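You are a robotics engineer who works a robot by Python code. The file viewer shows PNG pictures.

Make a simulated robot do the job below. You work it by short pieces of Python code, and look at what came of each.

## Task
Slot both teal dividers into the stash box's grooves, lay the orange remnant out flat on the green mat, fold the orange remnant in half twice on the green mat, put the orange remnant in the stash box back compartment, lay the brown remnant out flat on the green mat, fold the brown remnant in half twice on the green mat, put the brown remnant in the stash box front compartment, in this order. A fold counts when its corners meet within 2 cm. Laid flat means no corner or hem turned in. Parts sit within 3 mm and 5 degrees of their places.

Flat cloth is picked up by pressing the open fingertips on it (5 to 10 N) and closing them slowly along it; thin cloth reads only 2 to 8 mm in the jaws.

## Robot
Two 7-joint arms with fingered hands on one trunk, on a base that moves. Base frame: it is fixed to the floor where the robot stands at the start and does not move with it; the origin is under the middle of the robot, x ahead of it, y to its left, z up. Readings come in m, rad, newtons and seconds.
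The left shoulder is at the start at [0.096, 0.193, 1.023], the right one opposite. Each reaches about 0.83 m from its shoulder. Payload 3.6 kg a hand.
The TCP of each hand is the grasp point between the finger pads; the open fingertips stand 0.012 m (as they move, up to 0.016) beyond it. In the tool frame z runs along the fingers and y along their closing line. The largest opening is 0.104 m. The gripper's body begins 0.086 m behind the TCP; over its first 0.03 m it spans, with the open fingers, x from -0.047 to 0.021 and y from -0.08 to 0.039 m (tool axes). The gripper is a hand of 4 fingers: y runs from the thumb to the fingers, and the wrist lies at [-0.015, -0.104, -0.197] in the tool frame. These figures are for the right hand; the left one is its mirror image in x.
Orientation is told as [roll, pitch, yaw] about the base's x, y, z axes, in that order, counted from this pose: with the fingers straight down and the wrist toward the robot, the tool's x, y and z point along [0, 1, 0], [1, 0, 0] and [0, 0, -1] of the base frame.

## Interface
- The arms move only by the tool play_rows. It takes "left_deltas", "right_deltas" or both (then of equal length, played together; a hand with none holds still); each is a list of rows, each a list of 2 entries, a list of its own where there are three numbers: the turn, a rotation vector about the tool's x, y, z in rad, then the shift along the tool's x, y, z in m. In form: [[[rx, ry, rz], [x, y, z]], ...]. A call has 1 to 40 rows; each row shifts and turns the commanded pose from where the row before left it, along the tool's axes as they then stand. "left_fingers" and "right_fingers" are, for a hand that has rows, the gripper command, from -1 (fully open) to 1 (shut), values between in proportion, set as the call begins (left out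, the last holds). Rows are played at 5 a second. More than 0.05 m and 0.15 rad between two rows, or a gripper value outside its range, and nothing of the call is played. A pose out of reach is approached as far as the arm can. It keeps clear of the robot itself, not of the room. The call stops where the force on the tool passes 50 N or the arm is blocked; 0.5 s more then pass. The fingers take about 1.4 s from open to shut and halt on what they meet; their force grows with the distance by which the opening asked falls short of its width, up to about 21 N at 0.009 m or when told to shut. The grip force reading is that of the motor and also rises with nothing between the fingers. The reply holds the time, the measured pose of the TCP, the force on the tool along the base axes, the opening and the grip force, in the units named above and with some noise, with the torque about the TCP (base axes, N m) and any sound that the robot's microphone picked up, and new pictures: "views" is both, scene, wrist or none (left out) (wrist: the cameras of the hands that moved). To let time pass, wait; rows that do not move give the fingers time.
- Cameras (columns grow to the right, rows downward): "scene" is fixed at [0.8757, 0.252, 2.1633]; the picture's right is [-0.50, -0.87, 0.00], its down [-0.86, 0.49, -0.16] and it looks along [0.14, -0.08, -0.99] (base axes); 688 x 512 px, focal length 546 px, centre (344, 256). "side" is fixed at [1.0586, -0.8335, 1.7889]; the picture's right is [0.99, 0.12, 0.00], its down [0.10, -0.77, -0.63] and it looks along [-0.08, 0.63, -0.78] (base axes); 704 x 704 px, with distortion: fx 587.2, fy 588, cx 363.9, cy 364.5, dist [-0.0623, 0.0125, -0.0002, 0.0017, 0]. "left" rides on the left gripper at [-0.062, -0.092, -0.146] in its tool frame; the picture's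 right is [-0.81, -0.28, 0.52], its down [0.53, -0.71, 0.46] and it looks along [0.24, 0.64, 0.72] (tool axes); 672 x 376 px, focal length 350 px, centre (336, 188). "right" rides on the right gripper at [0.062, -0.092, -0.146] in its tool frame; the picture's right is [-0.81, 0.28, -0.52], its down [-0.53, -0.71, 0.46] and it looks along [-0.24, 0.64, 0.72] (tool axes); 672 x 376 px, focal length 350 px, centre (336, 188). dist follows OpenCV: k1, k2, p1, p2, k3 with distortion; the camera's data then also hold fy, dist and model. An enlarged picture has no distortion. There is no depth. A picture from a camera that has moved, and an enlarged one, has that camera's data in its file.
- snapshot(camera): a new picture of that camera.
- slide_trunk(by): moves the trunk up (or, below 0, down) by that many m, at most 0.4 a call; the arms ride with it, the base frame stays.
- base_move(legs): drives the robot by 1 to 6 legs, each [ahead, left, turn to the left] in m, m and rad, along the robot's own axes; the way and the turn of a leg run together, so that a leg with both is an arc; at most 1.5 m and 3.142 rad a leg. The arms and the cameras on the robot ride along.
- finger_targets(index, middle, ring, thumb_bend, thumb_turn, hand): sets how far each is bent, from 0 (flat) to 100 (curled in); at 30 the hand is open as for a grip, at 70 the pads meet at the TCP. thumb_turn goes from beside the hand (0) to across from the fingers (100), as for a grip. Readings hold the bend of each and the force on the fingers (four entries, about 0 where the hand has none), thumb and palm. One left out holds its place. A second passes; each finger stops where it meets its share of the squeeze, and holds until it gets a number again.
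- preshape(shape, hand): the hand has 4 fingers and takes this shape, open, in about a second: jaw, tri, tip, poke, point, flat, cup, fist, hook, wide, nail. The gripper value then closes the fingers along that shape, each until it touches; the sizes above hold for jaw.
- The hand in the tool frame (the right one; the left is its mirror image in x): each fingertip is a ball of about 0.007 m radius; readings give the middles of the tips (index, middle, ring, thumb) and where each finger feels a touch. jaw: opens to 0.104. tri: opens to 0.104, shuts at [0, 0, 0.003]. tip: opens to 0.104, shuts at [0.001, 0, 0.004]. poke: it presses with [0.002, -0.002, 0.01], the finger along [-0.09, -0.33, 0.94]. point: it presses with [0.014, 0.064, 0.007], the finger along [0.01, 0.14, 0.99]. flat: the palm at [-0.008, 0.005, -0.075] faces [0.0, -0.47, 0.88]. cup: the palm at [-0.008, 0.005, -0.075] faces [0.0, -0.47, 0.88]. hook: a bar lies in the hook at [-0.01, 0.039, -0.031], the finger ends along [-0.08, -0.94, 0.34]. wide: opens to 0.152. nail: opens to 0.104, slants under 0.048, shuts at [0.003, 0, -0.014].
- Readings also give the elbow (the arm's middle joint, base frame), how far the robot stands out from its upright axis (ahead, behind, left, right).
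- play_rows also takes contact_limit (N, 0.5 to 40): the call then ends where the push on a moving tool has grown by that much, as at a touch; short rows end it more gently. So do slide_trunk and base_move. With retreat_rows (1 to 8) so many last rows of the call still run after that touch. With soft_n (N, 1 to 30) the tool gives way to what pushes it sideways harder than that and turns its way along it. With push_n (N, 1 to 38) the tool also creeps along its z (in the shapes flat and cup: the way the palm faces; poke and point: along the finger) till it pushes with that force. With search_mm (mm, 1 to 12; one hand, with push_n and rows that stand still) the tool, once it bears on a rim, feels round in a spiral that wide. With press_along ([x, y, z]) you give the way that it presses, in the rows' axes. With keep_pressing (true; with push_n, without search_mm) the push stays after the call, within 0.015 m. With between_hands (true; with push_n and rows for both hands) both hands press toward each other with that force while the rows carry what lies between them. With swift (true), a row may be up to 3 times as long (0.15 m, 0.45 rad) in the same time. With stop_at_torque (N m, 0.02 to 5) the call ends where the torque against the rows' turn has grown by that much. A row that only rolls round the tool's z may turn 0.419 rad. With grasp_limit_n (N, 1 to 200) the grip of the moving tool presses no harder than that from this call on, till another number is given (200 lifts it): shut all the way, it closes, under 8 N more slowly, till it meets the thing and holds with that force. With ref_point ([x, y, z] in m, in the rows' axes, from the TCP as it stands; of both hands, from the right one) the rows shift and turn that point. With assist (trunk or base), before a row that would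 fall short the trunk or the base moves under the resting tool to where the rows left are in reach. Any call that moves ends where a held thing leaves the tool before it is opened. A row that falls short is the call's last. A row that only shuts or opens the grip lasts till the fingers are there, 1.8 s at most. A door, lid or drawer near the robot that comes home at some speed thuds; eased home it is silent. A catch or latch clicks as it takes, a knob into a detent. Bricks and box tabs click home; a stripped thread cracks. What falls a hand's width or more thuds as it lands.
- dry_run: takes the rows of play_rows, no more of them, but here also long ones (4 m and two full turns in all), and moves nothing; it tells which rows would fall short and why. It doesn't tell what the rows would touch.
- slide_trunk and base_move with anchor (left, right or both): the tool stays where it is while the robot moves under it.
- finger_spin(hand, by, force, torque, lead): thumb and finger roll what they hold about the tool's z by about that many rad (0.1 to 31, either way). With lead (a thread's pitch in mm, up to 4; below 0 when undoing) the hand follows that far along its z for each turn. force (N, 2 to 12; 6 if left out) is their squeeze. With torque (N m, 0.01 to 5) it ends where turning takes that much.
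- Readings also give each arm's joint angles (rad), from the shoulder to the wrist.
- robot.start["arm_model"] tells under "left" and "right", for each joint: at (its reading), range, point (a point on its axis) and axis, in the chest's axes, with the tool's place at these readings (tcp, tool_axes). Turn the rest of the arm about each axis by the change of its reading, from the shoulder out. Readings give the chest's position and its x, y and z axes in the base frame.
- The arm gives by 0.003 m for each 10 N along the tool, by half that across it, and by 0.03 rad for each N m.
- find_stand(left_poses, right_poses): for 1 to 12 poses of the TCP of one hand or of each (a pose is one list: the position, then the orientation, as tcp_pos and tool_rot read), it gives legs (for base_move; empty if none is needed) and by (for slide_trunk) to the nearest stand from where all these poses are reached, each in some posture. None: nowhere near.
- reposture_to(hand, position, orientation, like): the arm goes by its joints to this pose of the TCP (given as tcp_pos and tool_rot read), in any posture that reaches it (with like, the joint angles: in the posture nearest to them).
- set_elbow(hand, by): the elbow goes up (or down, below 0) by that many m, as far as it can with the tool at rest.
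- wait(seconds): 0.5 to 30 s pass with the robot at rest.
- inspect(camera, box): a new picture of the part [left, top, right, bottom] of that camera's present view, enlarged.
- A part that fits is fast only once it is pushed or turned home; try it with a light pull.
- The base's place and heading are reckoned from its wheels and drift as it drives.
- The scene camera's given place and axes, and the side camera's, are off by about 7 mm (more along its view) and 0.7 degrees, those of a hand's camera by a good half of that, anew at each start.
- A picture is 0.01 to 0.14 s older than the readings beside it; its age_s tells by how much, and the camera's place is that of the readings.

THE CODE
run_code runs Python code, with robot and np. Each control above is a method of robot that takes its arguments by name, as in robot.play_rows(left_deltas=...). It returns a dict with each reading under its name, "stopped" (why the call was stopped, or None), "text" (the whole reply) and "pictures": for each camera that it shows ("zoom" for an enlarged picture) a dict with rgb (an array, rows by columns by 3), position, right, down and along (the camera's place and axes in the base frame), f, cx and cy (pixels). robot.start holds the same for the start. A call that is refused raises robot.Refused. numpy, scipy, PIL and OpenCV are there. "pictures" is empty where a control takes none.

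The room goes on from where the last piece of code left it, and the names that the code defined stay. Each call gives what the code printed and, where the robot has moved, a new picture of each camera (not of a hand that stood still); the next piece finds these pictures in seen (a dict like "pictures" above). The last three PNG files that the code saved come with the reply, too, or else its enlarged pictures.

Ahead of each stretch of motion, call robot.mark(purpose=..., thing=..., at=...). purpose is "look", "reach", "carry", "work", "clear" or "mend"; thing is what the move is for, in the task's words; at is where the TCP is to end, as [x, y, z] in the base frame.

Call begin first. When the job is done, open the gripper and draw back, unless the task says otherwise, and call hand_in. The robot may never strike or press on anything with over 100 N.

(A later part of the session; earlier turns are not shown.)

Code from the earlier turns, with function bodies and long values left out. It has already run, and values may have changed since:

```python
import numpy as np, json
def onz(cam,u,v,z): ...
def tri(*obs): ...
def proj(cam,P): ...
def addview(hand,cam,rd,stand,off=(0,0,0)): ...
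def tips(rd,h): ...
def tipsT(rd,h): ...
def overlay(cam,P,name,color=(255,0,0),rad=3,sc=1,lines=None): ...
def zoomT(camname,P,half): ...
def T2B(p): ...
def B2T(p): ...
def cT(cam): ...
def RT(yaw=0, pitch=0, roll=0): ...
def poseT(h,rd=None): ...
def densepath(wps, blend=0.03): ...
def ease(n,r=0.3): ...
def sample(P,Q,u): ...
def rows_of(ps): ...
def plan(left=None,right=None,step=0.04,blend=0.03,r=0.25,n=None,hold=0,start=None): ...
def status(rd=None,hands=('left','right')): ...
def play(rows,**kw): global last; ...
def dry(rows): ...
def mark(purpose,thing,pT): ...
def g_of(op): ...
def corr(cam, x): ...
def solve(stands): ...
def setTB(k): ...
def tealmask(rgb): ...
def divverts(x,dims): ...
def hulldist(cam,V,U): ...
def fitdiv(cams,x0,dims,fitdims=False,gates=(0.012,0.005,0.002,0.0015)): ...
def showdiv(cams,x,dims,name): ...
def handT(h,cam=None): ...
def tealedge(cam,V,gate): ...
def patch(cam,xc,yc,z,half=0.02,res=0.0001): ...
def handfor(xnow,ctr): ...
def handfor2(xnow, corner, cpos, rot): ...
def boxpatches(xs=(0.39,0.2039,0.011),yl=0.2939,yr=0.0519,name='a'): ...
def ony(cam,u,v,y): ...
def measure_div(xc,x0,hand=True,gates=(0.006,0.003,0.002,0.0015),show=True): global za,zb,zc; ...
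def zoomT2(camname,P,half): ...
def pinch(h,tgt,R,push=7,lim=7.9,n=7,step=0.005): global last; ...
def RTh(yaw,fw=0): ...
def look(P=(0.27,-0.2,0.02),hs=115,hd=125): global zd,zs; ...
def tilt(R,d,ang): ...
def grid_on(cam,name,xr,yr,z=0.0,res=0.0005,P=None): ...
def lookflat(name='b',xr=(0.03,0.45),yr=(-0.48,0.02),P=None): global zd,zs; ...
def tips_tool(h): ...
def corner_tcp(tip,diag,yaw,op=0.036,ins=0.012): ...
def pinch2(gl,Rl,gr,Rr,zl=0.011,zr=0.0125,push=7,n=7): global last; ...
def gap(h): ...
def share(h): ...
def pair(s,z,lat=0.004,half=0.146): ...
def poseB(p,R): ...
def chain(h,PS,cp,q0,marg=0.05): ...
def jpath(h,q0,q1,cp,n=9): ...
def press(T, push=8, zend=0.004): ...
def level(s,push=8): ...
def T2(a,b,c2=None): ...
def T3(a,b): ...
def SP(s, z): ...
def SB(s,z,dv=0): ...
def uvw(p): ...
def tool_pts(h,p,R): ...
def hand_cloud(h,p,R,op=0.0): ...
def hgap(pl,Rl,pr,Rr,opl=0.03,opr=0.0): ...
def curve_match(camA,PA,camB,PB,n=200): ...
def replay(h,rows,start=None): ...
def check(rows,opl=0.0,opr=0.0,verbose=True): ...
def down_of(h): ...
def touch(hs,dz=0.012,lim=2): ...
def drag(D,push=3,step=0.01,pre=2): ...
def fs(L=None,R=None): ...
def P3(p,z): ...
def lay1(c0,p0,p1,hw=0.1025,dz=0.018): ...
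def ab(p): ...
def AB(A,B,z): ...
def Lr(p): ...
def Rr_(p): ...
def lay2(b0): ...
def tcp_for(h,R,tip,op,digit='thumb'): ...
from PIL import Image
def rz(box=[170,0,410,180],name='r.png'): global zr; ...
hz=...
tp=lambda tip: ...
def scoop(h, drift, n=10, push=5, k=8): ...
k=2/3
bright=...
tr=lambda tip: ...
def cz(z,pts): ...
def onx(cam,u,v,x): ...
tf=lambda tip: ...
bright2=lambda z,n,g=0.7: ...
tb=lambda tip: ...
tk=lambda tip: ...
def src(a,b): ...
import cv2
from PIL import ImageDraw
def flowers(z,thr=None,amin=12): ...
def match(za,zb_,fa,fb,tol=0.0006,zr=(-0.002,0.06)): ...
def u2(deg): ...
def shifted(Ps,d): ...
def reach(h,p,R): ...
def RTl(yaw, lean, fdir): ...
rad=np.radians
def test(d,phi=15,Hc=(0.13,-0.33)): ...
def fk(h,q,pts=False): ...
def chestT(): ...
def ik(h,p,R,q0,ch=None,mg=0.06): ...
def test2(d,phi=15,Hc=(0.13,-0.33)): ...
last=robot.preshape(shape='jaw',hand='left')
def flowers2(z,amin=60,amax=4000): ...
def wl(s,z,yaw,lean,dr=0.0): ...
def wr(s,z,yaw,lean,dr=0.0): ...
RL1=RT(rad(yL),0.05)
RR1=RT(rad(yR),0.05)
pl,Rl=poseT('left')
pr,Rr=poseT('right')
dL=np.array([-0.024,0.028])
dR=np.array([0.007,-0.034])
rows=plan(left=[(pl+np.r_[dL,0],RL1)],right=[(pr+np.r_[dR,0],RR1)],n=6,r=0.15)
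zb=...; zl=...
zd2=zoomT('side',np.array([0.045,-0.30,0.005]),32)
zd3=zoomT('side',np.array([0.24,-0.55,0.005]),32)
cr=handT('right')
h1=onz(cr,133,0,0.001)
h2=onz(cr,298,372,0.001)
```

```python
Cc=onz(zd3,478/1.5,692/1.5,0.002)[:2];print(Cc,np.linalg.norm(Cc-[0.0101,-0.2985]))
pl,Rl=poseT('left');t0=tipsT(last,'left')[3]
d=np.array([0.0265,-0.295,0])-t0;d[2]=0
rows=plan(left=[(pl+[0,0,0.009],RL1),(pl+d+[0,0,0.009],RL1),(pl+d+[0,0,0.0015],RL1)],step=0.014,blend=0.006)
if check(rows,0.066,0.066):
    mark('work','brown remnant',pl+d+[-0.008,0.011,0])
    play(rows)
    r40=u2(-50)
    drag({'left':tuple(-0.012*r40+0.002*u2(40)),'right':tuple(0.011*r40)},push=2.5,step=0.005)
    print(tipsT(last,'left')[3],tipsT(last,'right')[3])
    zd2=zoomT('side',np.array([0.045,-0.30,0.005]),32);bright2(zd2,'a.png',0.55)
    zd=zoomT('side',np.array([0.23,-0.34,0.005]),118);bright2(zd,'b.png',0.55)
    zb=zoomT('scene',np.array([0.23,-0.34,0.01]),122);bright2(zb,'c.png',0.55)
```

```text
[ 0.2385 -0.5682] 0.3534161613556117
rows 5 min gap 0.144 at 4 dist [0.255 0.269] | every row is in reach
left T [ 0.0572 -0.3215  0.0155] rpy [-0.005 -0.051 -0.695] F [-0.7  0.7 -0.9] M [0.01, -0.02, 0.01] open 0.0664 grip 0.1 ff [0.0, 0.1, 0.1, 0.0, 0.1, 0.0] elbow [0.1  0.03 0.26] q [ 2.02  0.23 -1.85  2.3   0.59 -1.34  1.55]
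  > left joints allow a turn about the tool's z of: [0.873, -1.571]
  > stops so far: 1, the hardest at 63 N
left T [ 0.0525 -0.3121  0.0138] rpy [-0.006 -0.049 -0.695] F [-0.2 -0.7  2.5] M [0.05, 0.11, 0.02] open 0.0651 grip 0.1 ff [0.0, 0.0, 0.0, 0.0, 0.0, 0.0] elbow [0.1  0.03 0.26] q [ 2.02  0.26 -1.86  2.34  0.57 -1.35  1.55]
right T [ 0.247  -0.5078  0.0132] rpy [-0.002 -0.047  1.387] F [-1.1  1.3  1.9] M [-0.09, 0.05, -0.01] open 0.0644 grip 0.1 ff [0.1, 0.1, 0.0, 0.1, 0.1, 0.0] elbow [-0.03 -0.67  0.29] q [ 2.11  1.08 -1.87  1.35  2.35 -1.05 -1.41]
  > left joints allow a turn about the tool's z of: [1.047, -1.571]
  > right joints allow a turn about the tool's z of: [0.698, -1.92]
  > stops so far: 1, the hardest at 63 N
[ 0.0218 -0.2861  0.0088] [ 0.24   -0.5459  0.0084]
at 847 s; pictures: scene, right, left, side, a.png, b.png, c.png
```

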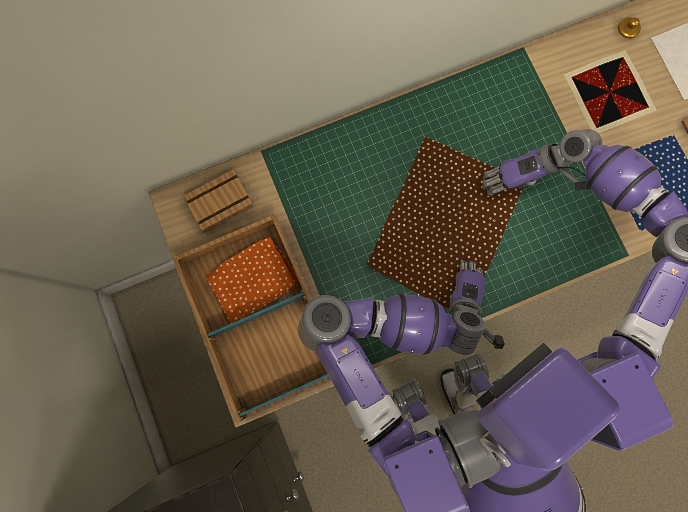

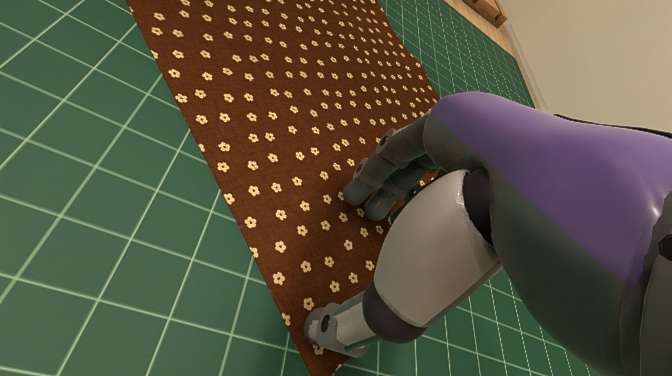

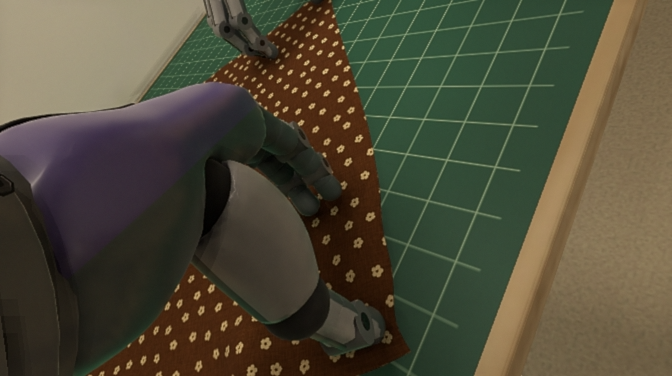

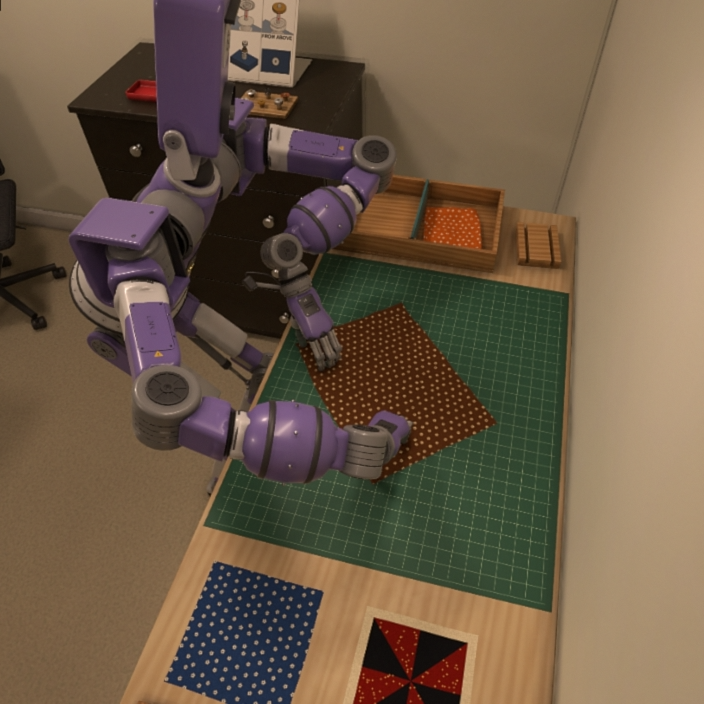

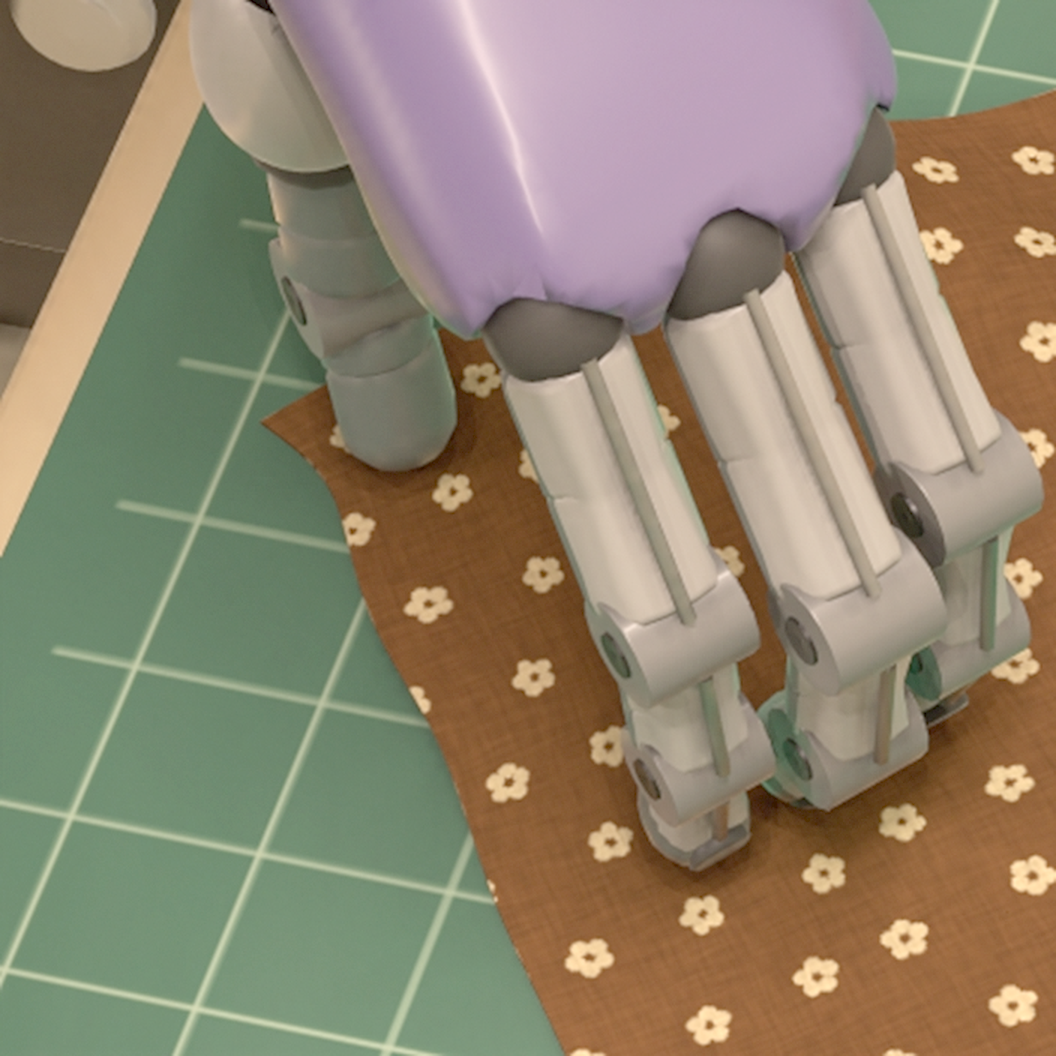

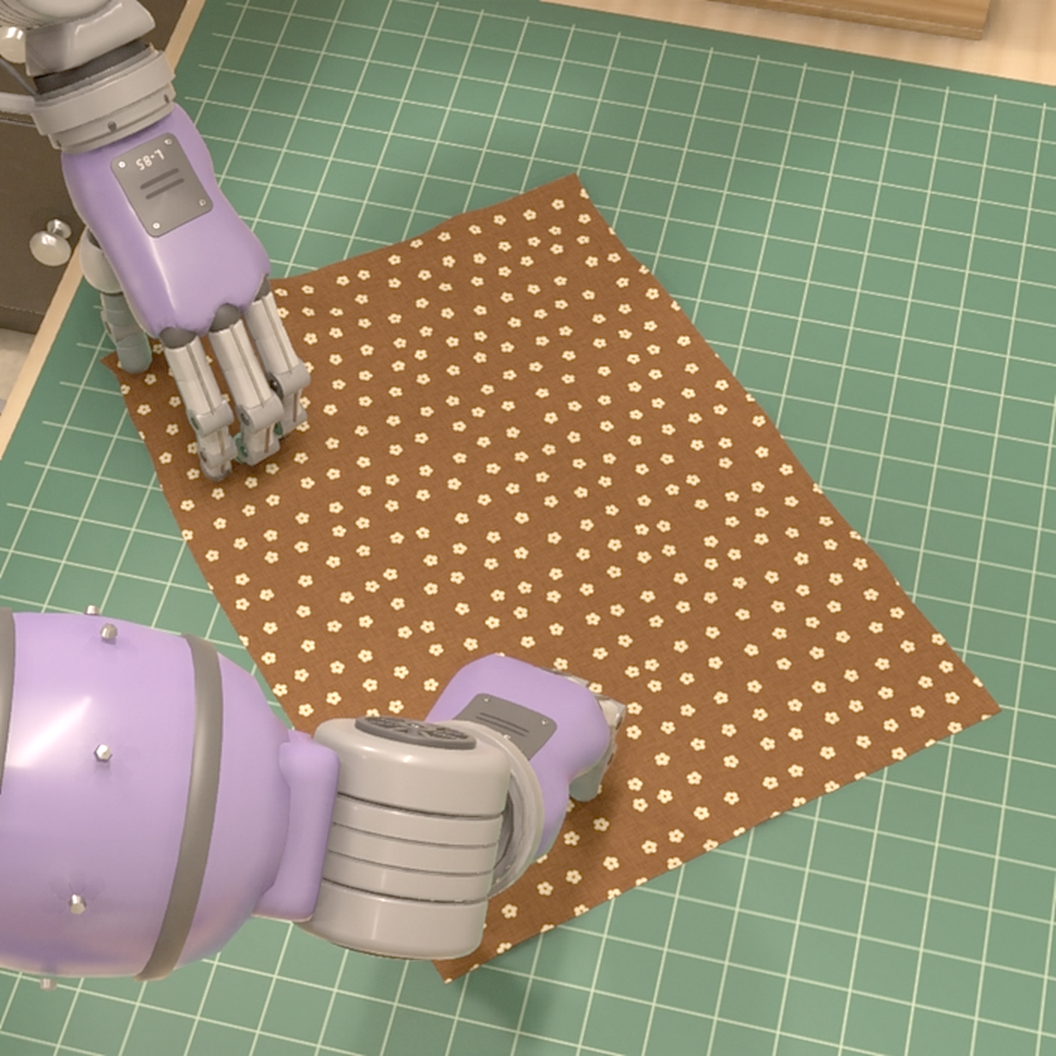

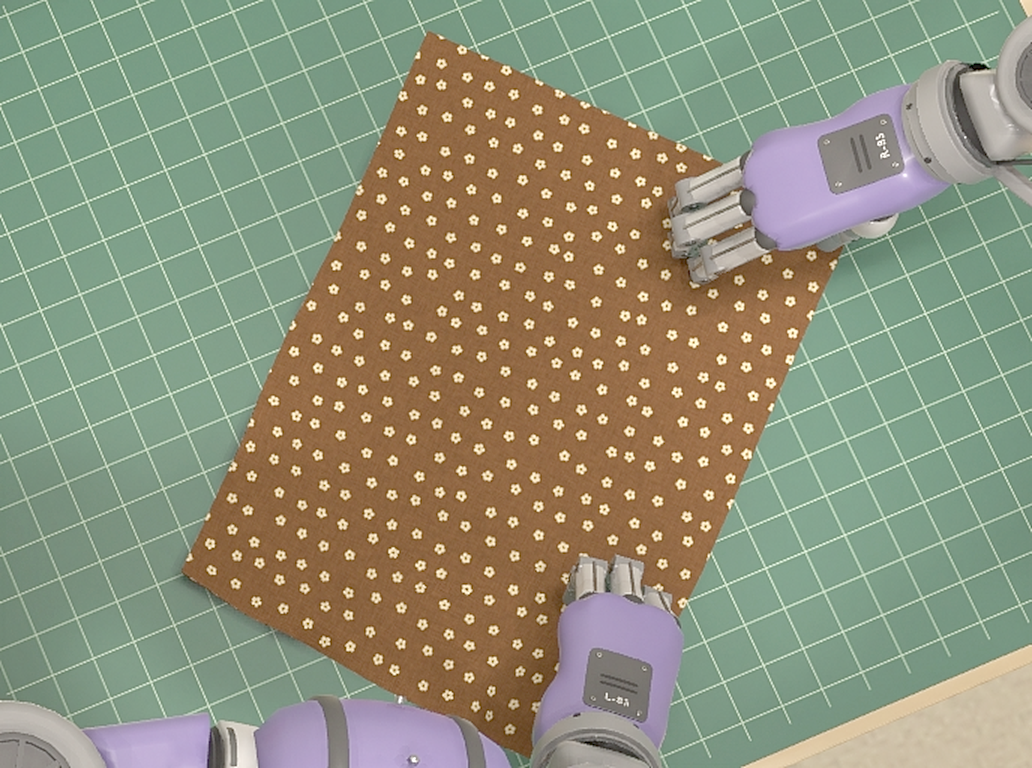

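```python
W2=tri((zb,429/1.5,32/1.5),(zd,1001/1.5,711/1.5));D2=tri((zb,182/1.5,574/1.5),(zd,577/1.5,174/1.5))
Nn=onz(zd2,261/1.5,423/1.5,0.002);Cc=onz(zd,447/1.5,983/1.5,0.002);print(W2,D2,Nn,Cc)
Wc,Dc,Nn,Cc=W2[0][:2],D2[0][:2],Nn[:2],Cc[:2]
print('sides',[np.linalg.norm(a_-b_).round(4) for a_,b_ in((Nn,Cc),(Cc,Wc),(Wc,Dc),(Dc,Nn),(Nn,Wc),(Cc,Dc))])
Mn=(Nn+Cc)/2;Mf=(Wc+Dc)/2;phi=np.degrees(np.arctan2(*(Mf-Mn)[::-1]));print(Mn,Mf,phi)
f=u2(phi);r=u2(phi-90);y1=rad(phi-90)
gl=Mf-0.034*f;gr=Mn+0.034*f
R1=RT(y1,0.003)
pl,Rl=poseT('left');pr,Rr=poseT('right')
L=[(pl+[0,0,0.03],Rl),((0.16,-0.235,0.085),RT(rad(-44),0.05)),(P3(gl-0.01*f,0.07),R1),(P3(gl,0.04),R1)]
Rr_l=[(pr+[0,0,0.03],Rr),((0.235,-0.49,0.075),RT(rad(50),0.05)),((0.195,-0.455,0.085),RT(rad(5),0.05)),(P3(gr+0.01*r,0.07),R1),(P3(gr,0.04),R1)]
rows=plan(left=L,right=Rr_l,step=0.04,blend=0.02)
print(gl,gr);check(rows,0.066,0.066)
```

```text
(array([ 0.4509, -0.3838,  0.0001]), [0.0002, 0.0002]) (array([ 0.2034, -0.116 ,  0.0091]), [0.0009, 0.0009]) [ 0.0034 -0.2886  0.002 ] [ 0.2468 -0.5709  0.002 ]
sides [np.float64(0.3728), np.float64(0.2769), np.float64(0.3646), np.float64(0.2642), np.float64(0.4575), np.float64(0.4569)]
[ 0.1251 -0.4298] [ 0.3271 -0.2499] 41.67359299322189
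[ 0.3017 -0.2725] [ 0.1505 -0.4072]
rows 25 min gap 0.032 at 22 dist [0.185 0.276] | every row is in reach
at 847 s; pictures: scene, side
```

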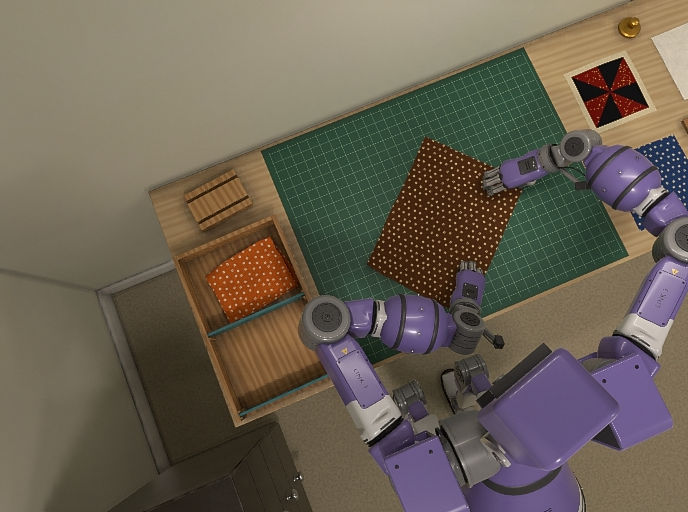

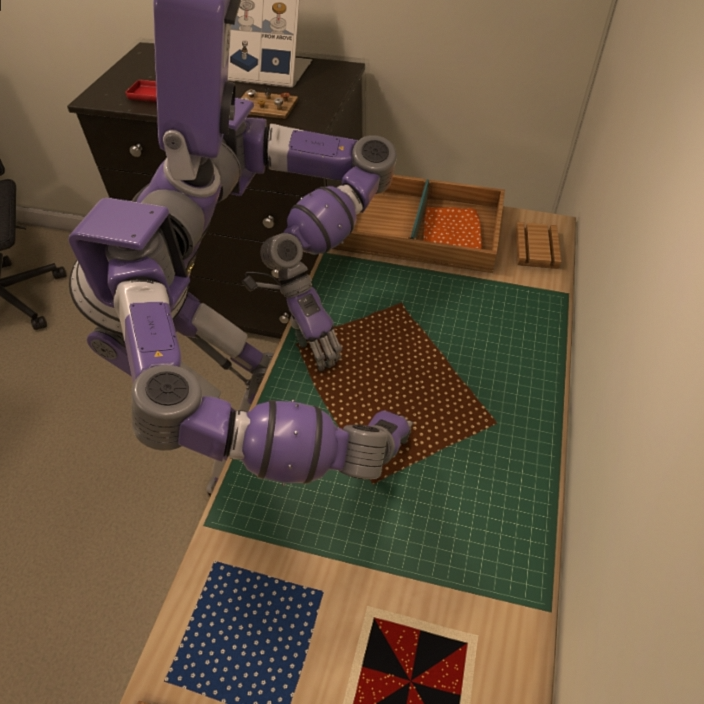

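```python
def hmap(P,hs,hd,name='a.png',zr_=(-0.003,0.03),amin=25):
    z1=zoomT('scene',P,hs);z2=zoomT('side',P,hd)
    f1=flowers2(z1,amin);f2=flowers2(z2,amin)
    im=Image.fromarray((np.clip((z1['rgb']/255.)**0.55*1.1,0,1)*255).astype(np.uint8)).resize((1376,1024),Image.LANCZOS);d=ImageDraw.Draw(im)
    for pa,c in zip(f1,match(z1,z2,f1,f2,0.0006,zr_)):
        if c: d.text((pa[0]*2+12,pa[1]*2-4),'/'.join('%d'%round(x[2][2]*1000) for x in sorted(c,key=lambda t:t[2][2])),fill=(0,255,255))
    im.save(name);return z1,z2
z1,z2=hmap(np.array([0.2,-0.21,0.003]),62,62)
bright2(z2,'b.png',0.55)
Q=np.array(last['right_joint angles'])
for i,(p,R) in enumerate(replay('right',rows)):
    Q,e=ik('right',p,R,Q)
    if i%3==0: print(i,Q.round(2),e.round(3))
```

```text
0 [ 2.13  1.07 -1.86  1.35  2.35 -1.07 -1.4 ] 0.0
3 [ 2.21  1.14 -1.88  1.48  2.29 -0.99 -1.19] 0.0
6 [ 2.34  1.25 -1.96  1.75  2.01 -0.78 -0.64] 0.0
9 [ 2.42  1.33 -2.01  2.02  1.47 -0.72  0.17] 0.0
12 [ 2.41  1.32 -1.98  2.23  1.01 -0.93  0.91] 0.0
15 [ 2.38  1.21 -1.96  2.35  0.84 -1.25  1.45] 0.0
18 [ 2.34  1.02 -1.93  2.37  0.88 -1.57  1.9 ] 0.0
21 [ 2.29  0.87 -1.89  2.33  1.02 -1.78  2.25] 0.0
24 [ 2.22  0.81 -1.92  2.32  0.98 -1.79  2.37] 0.0
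at 847 s; pictures: a.png, b.png
```

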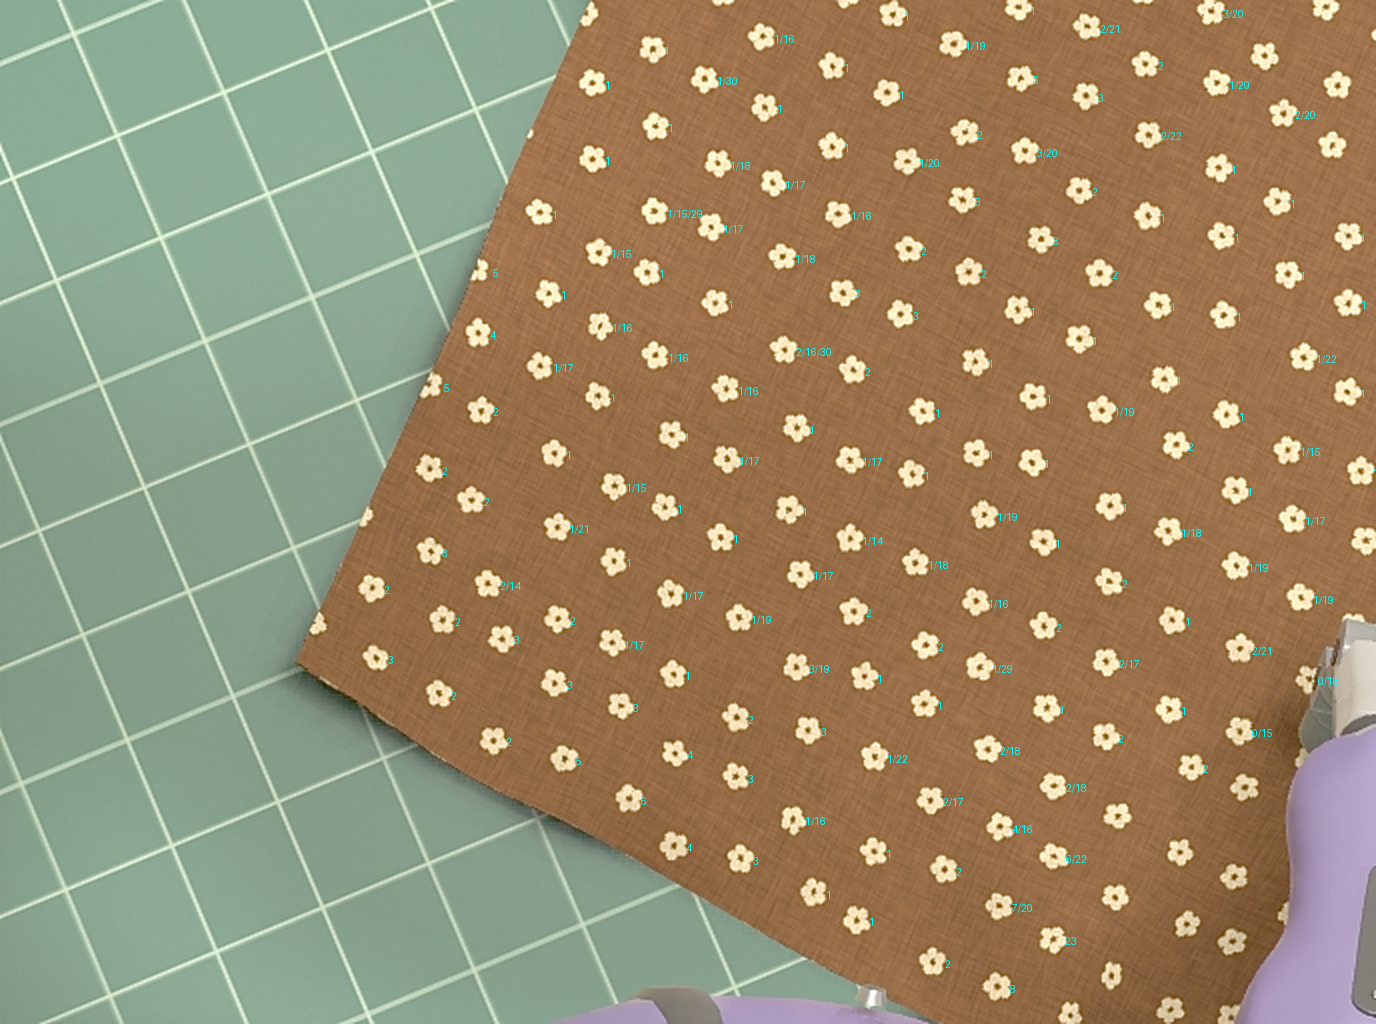

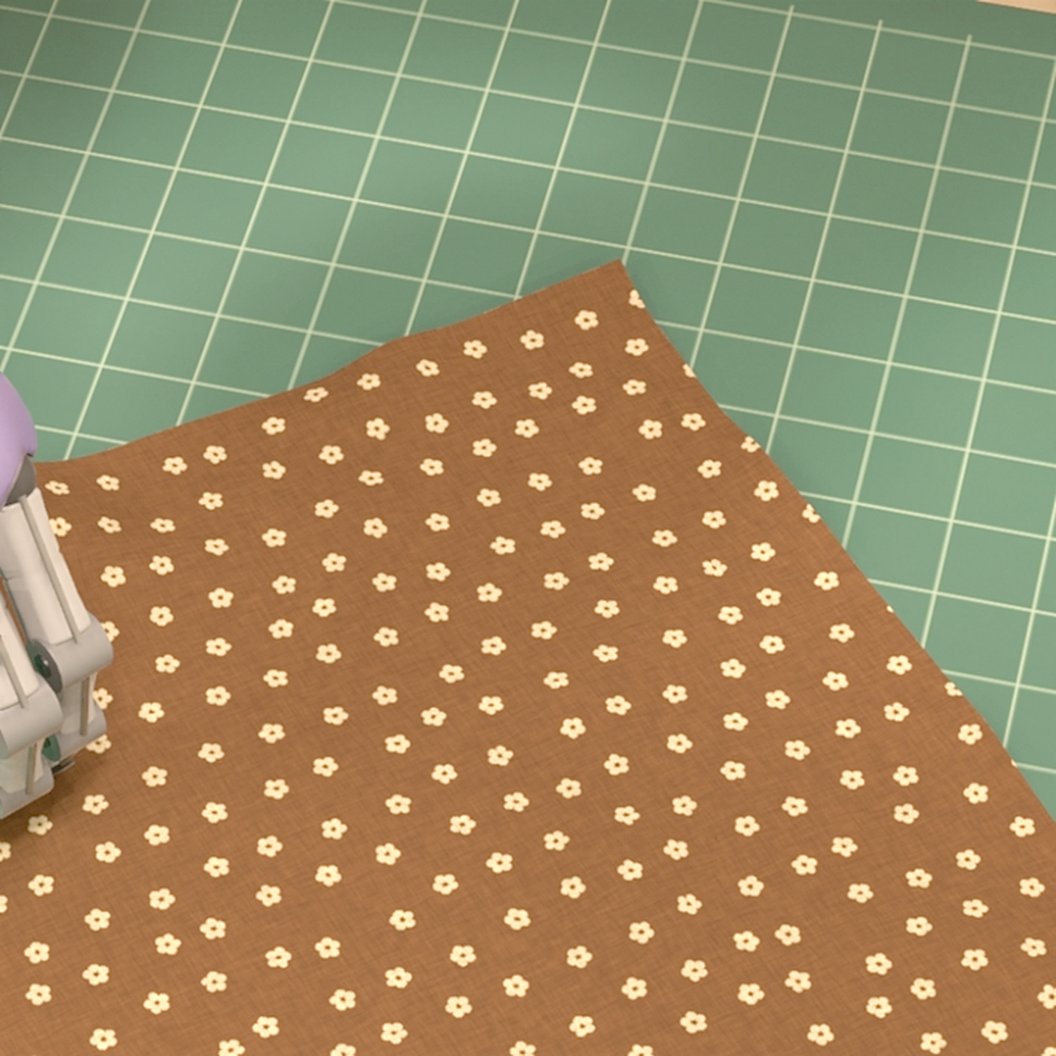

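```python
P=np.array([0.185,-0.14,0.004])
z1=zoomT('scene',P,24);z2=zoomT('side',P,22);bright2(z1,'a.png',0.5);bright2(z2,'b.png',0.5)
print(proj(handT('right'),np.array([[0.2034,-0.116,0.005],[0.12,-0.19,0.005]])),proj(handT('left'),np.array([[0.2034,-0.116,0.005],[0.12,-0.19,0.005],[0.08,-0.225,0.005]])))
```

```text
[[339.6605 -50.7178]
 [260.8796 -79.3343]] [[ 53.2305 443.5205]
 [161.4902 410.2916]
 [229.0737 390.3267]]
at 847 s; pictures: a.png, b.png
```

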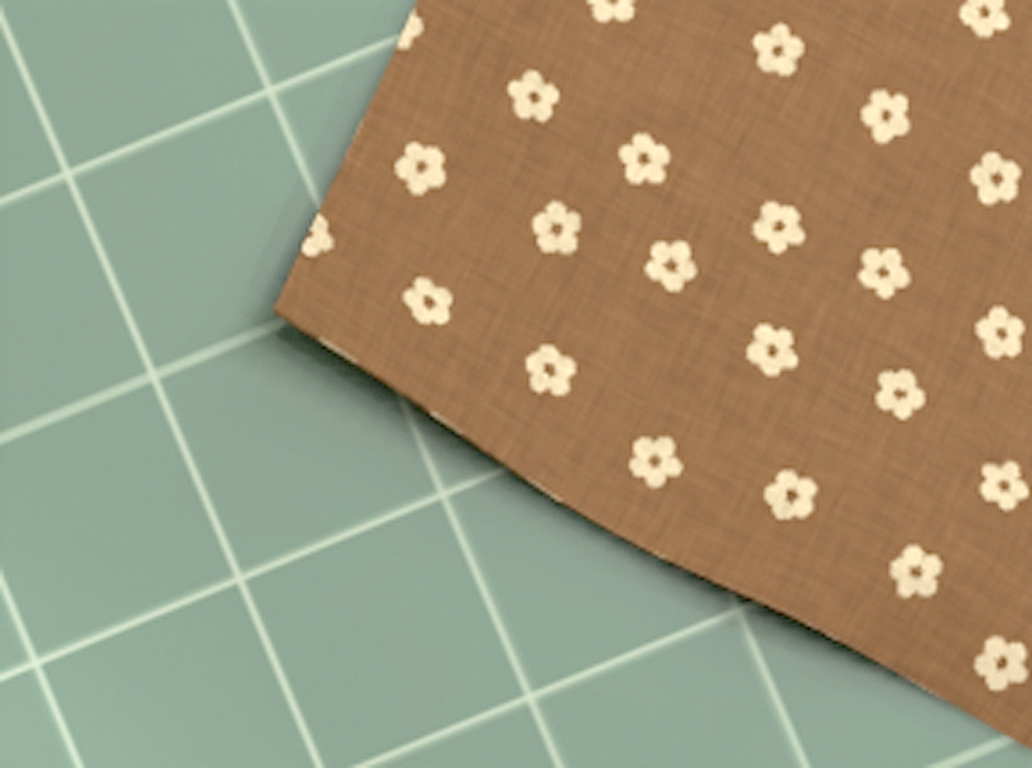

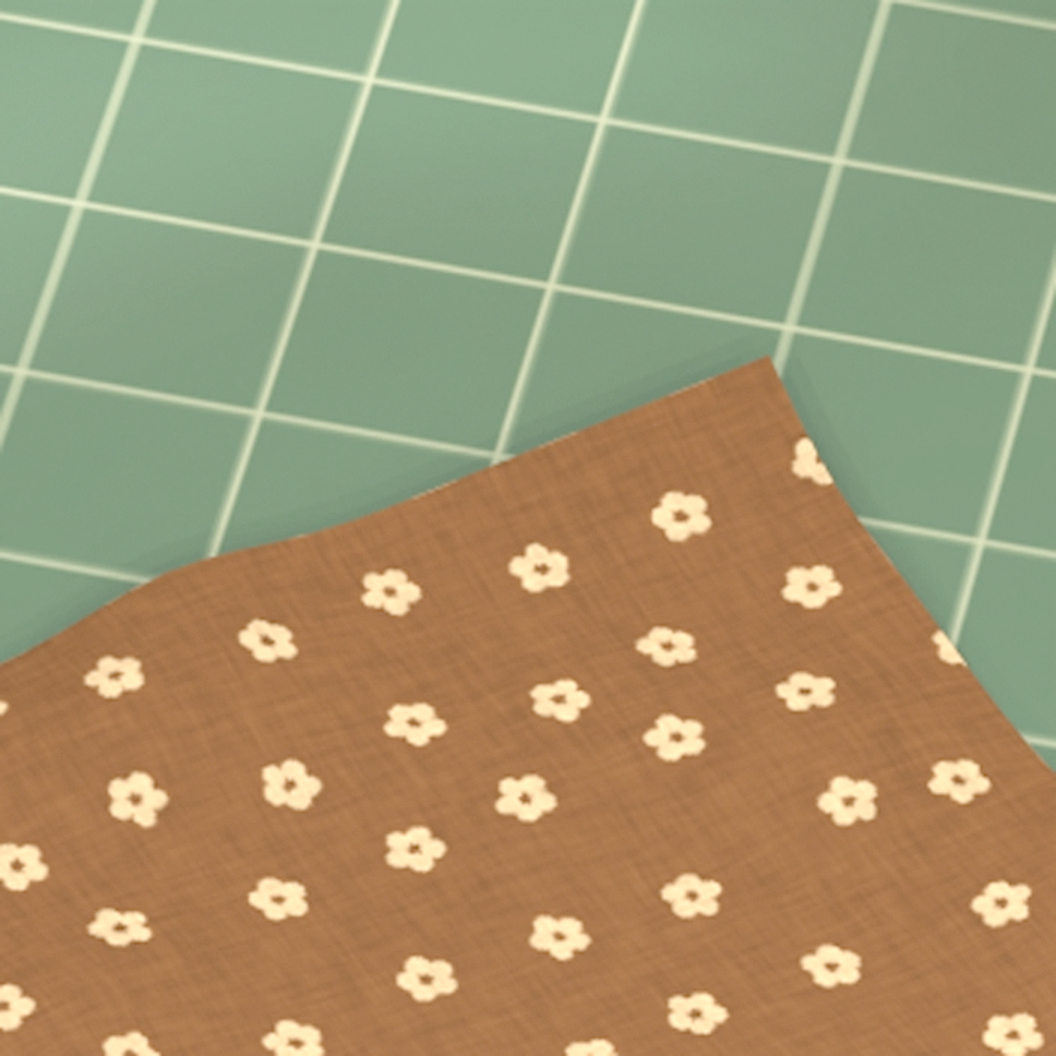

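```python
def rect(cams,O,e1,e2,L1,L2,res=0.0003,m=0.02,z=0.002):
    s=np.arange(-m,L1+m,res);t=np.arange(-m,L2+m,res);S,T_=np.meshgrid(s,t)
    P=np.dstack([O[0]+S*e1[0]+T_*e2[0],O[1]+S*e1[1]+T_*e2[1],np.full_like(S,z)]).reshape(-1,3)
    out=[]
    for c in cams:
        uv=proj(c,P).reshape(S.shape+(2,)).astype(np.float32)-0.5
        im=cv2.remap(c['rgb'],uv[...,0],uv[...,1],cv2.INTER_CUBIC)
        out.append((np.clip((im/255.)**0.55*1.1,0,1)*255).astype(np.uint8)[::-1])
    return out
zA=zoomT('scene',np.array([0.23,-0.34,0.01]),122);zB=zoomT('side',np.array([0.23,-0.34,0.005]),118)
o=rect([zA,zB],Nn,r,f,0.375,0.275)
for im,n in zip(o,('a.png','b.png')):
    I=Image.fromarray(im);d=ImageDraw.Draw(I);H=im.shape[0]
    d.rectangle([0.02/0.0003,H-0.295/0.0003,0.395/0.0003,H-0.02/0.0003],outline=(255,0,0));I.save(n)
```

```text
at 847 s; pictures: a.png, b.png
```

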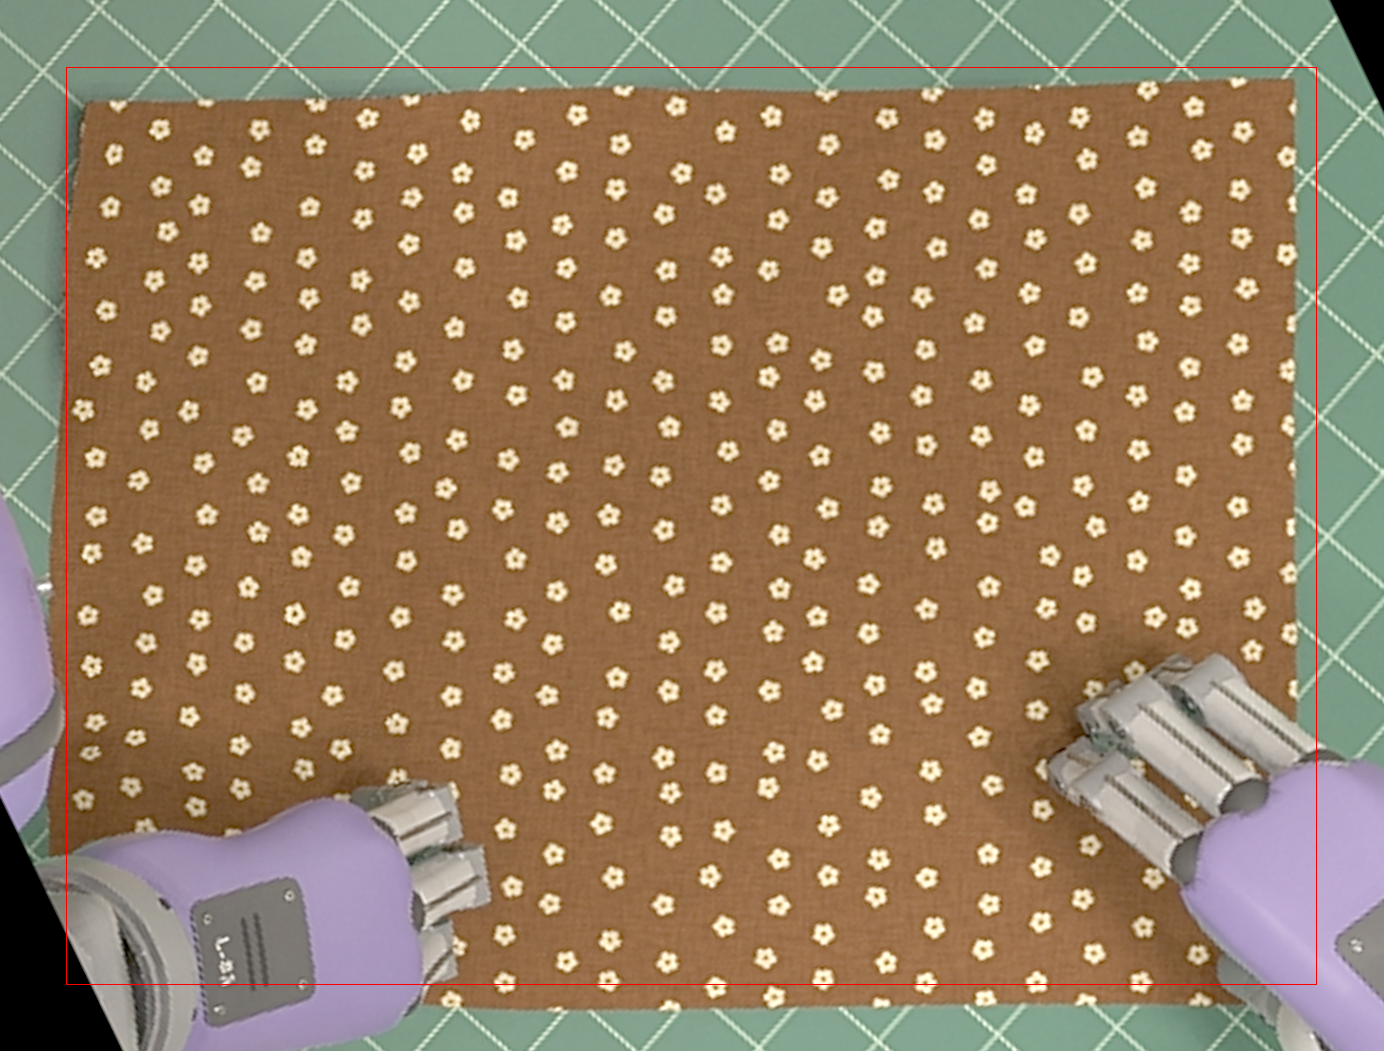

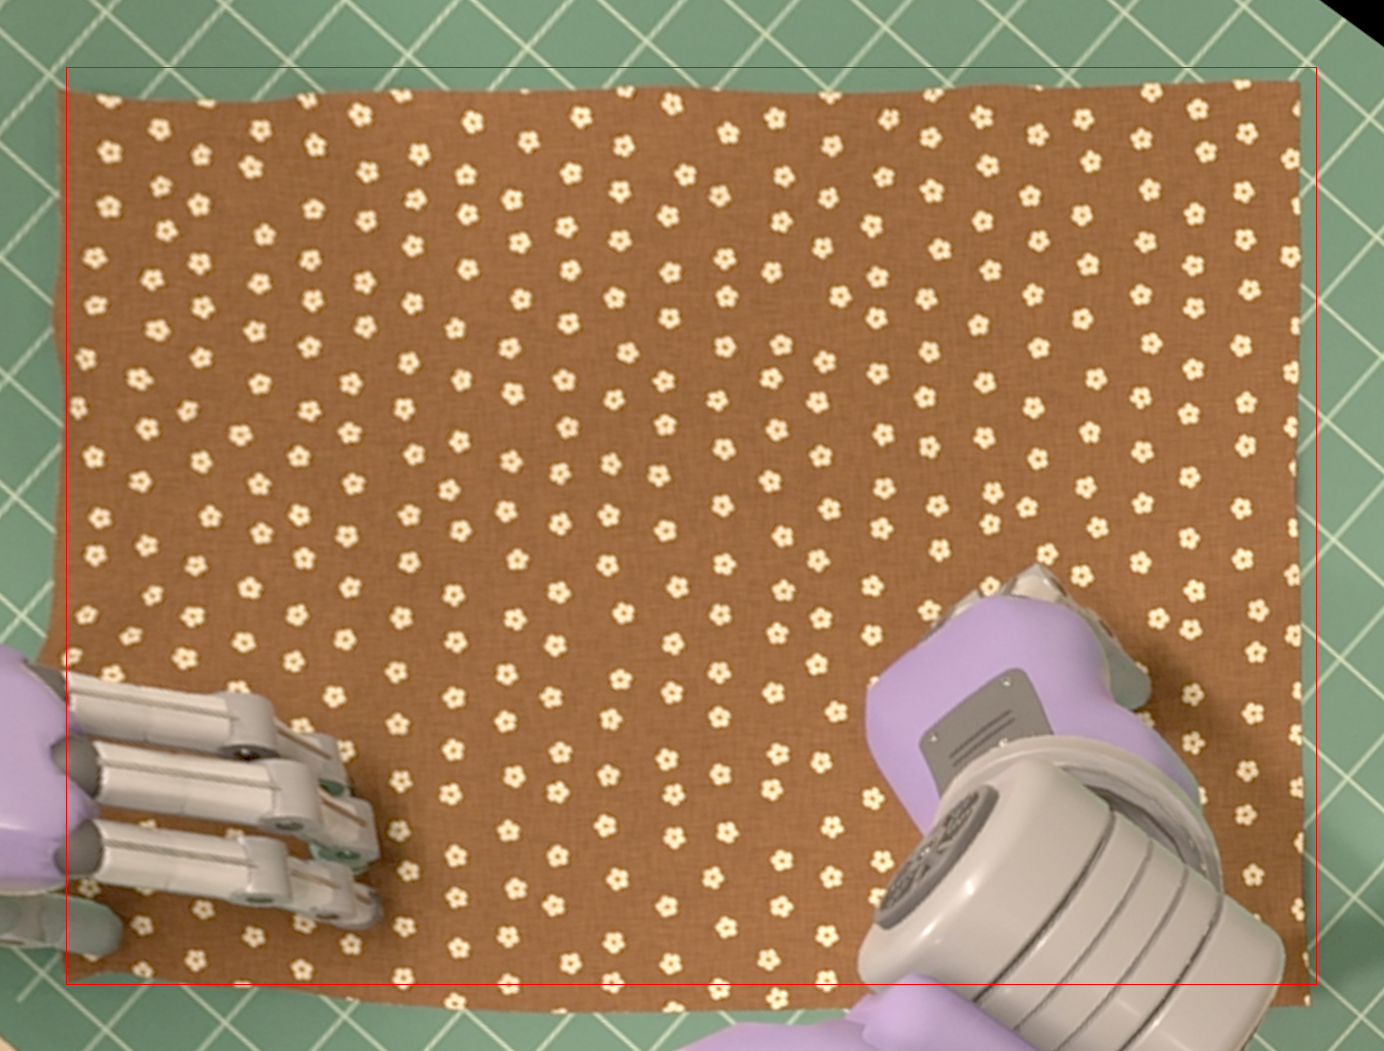

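```python
gl=Nn+0.184*r+0.236*f;gr=Nn+0.185*r+0.027*f;print(gl,gr,np.linalg.norm(gl-gr))
pl,Rl=poseT('left');pr,Rr=poseT('right')
L=[(pl+[0,0,0.03],Rl),((0.16,-0.235,0.085),RT(rad(-44),0.05)),(P3(gl-0.005*f,0.07),R1),(P3(gl,0.04),R1)]
Rr_l=[(pr+[0,0,0.03],Rr),((0.235,-0.495,0.075),RT(rad(50),0.05)),((0.19,-0.46,0.085),RT(rad(5),0.05)),(P3(gr+0.012*r-0.004*f,0.07),R1),(P3(gr,0.04),R1)]
rows=plan(left=L,right=Rr_l,step=0.045,blend=0.02)
if check(rows,0.066,0.066):
    mark('reach','brown remnant',P3(gl,0.012))
    play(rows,left_fingers=g_of(0.068),right_fingers=g_of(0.068))
    zA=zoomT('scene',np.array([0.23,-0.34,0.01]),122);zB=zoomT('side',np.array([0.23,-0.34,0.005]),118)
    def showrect(cams,O,e1,e2,L1,L2,marks=(),z=0.002,res=0.0003):
        o=rect(cams,O,e1,e2,L1,L2,res=res,z=z)
        for im,n in zip(o,('a.png','b.png','c.png')):
            I=Image.fromarray(im);d=ImageDraw.Draw(I);H=im.shape[0]
            d.rectangle([0.02/res,H-(L2+0.02)/res,(L1+0.02)/res,H-0.02/res],outline=(255,0,0))
            for m_ in marks:
                x=((m_[:2]-O)@e1+0.02)/res;y=H-((m_[:2]-O)@e2+0.02)/res;d.ellipse([x-5,y-5,x+5,y+5],outline=(0,255,255),width=2)
            I.save(n)
    showrect([zA,zB],Nn,r,f,0.375,0.275,[gl,gr])
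```

```text
[ 0.302  -0.2691] [ 0.1465 -0.4088] 0.2090023923308056
rows 22 min gap 0.039 at 21 dist [0.198 0.276] | every row is in reach
left T [ 0.3015 -0.2693  0.0377] rpy [-0.    -0.002 -0.847] F [-0.1  1.   0.1] M [-0.02, -0.01, -0.02] open 0.0679 grip 0.0 ff [0.1, 0.0, 0.1, 0.0, 0.0, 0.0] elbow [0.1  0.06 0.3 ] q [ 2.13  0.35 -1.78  1.48  1.36 -0.74  0.39]
right T [ 0.1465 -0.4079  0.0414] rpy [ 0.007 -0.003 -0.845] F [-0.3  1.   0.1] M [-0.03, 0.01, 0.02] open 0.0686 grip 0.1 ff [0.0, 0.0, 0.1, 0.0, 0.1, 0.0] elbow [ 0.03 -0.62  0.32] q [ 2.26  0.81 -1.97  2.35  0.99 -1.77  2.4 ]
  > left joints allow a turn about the tool's z of: [1.222, -2.269]
  > right joints allow a turn about the tool's z of: [0.698, -5.061]
  > stops so far: 1, the hardest at 63 N
at 852 s; pictures: scene, right, left, side, a.png, b.png
```

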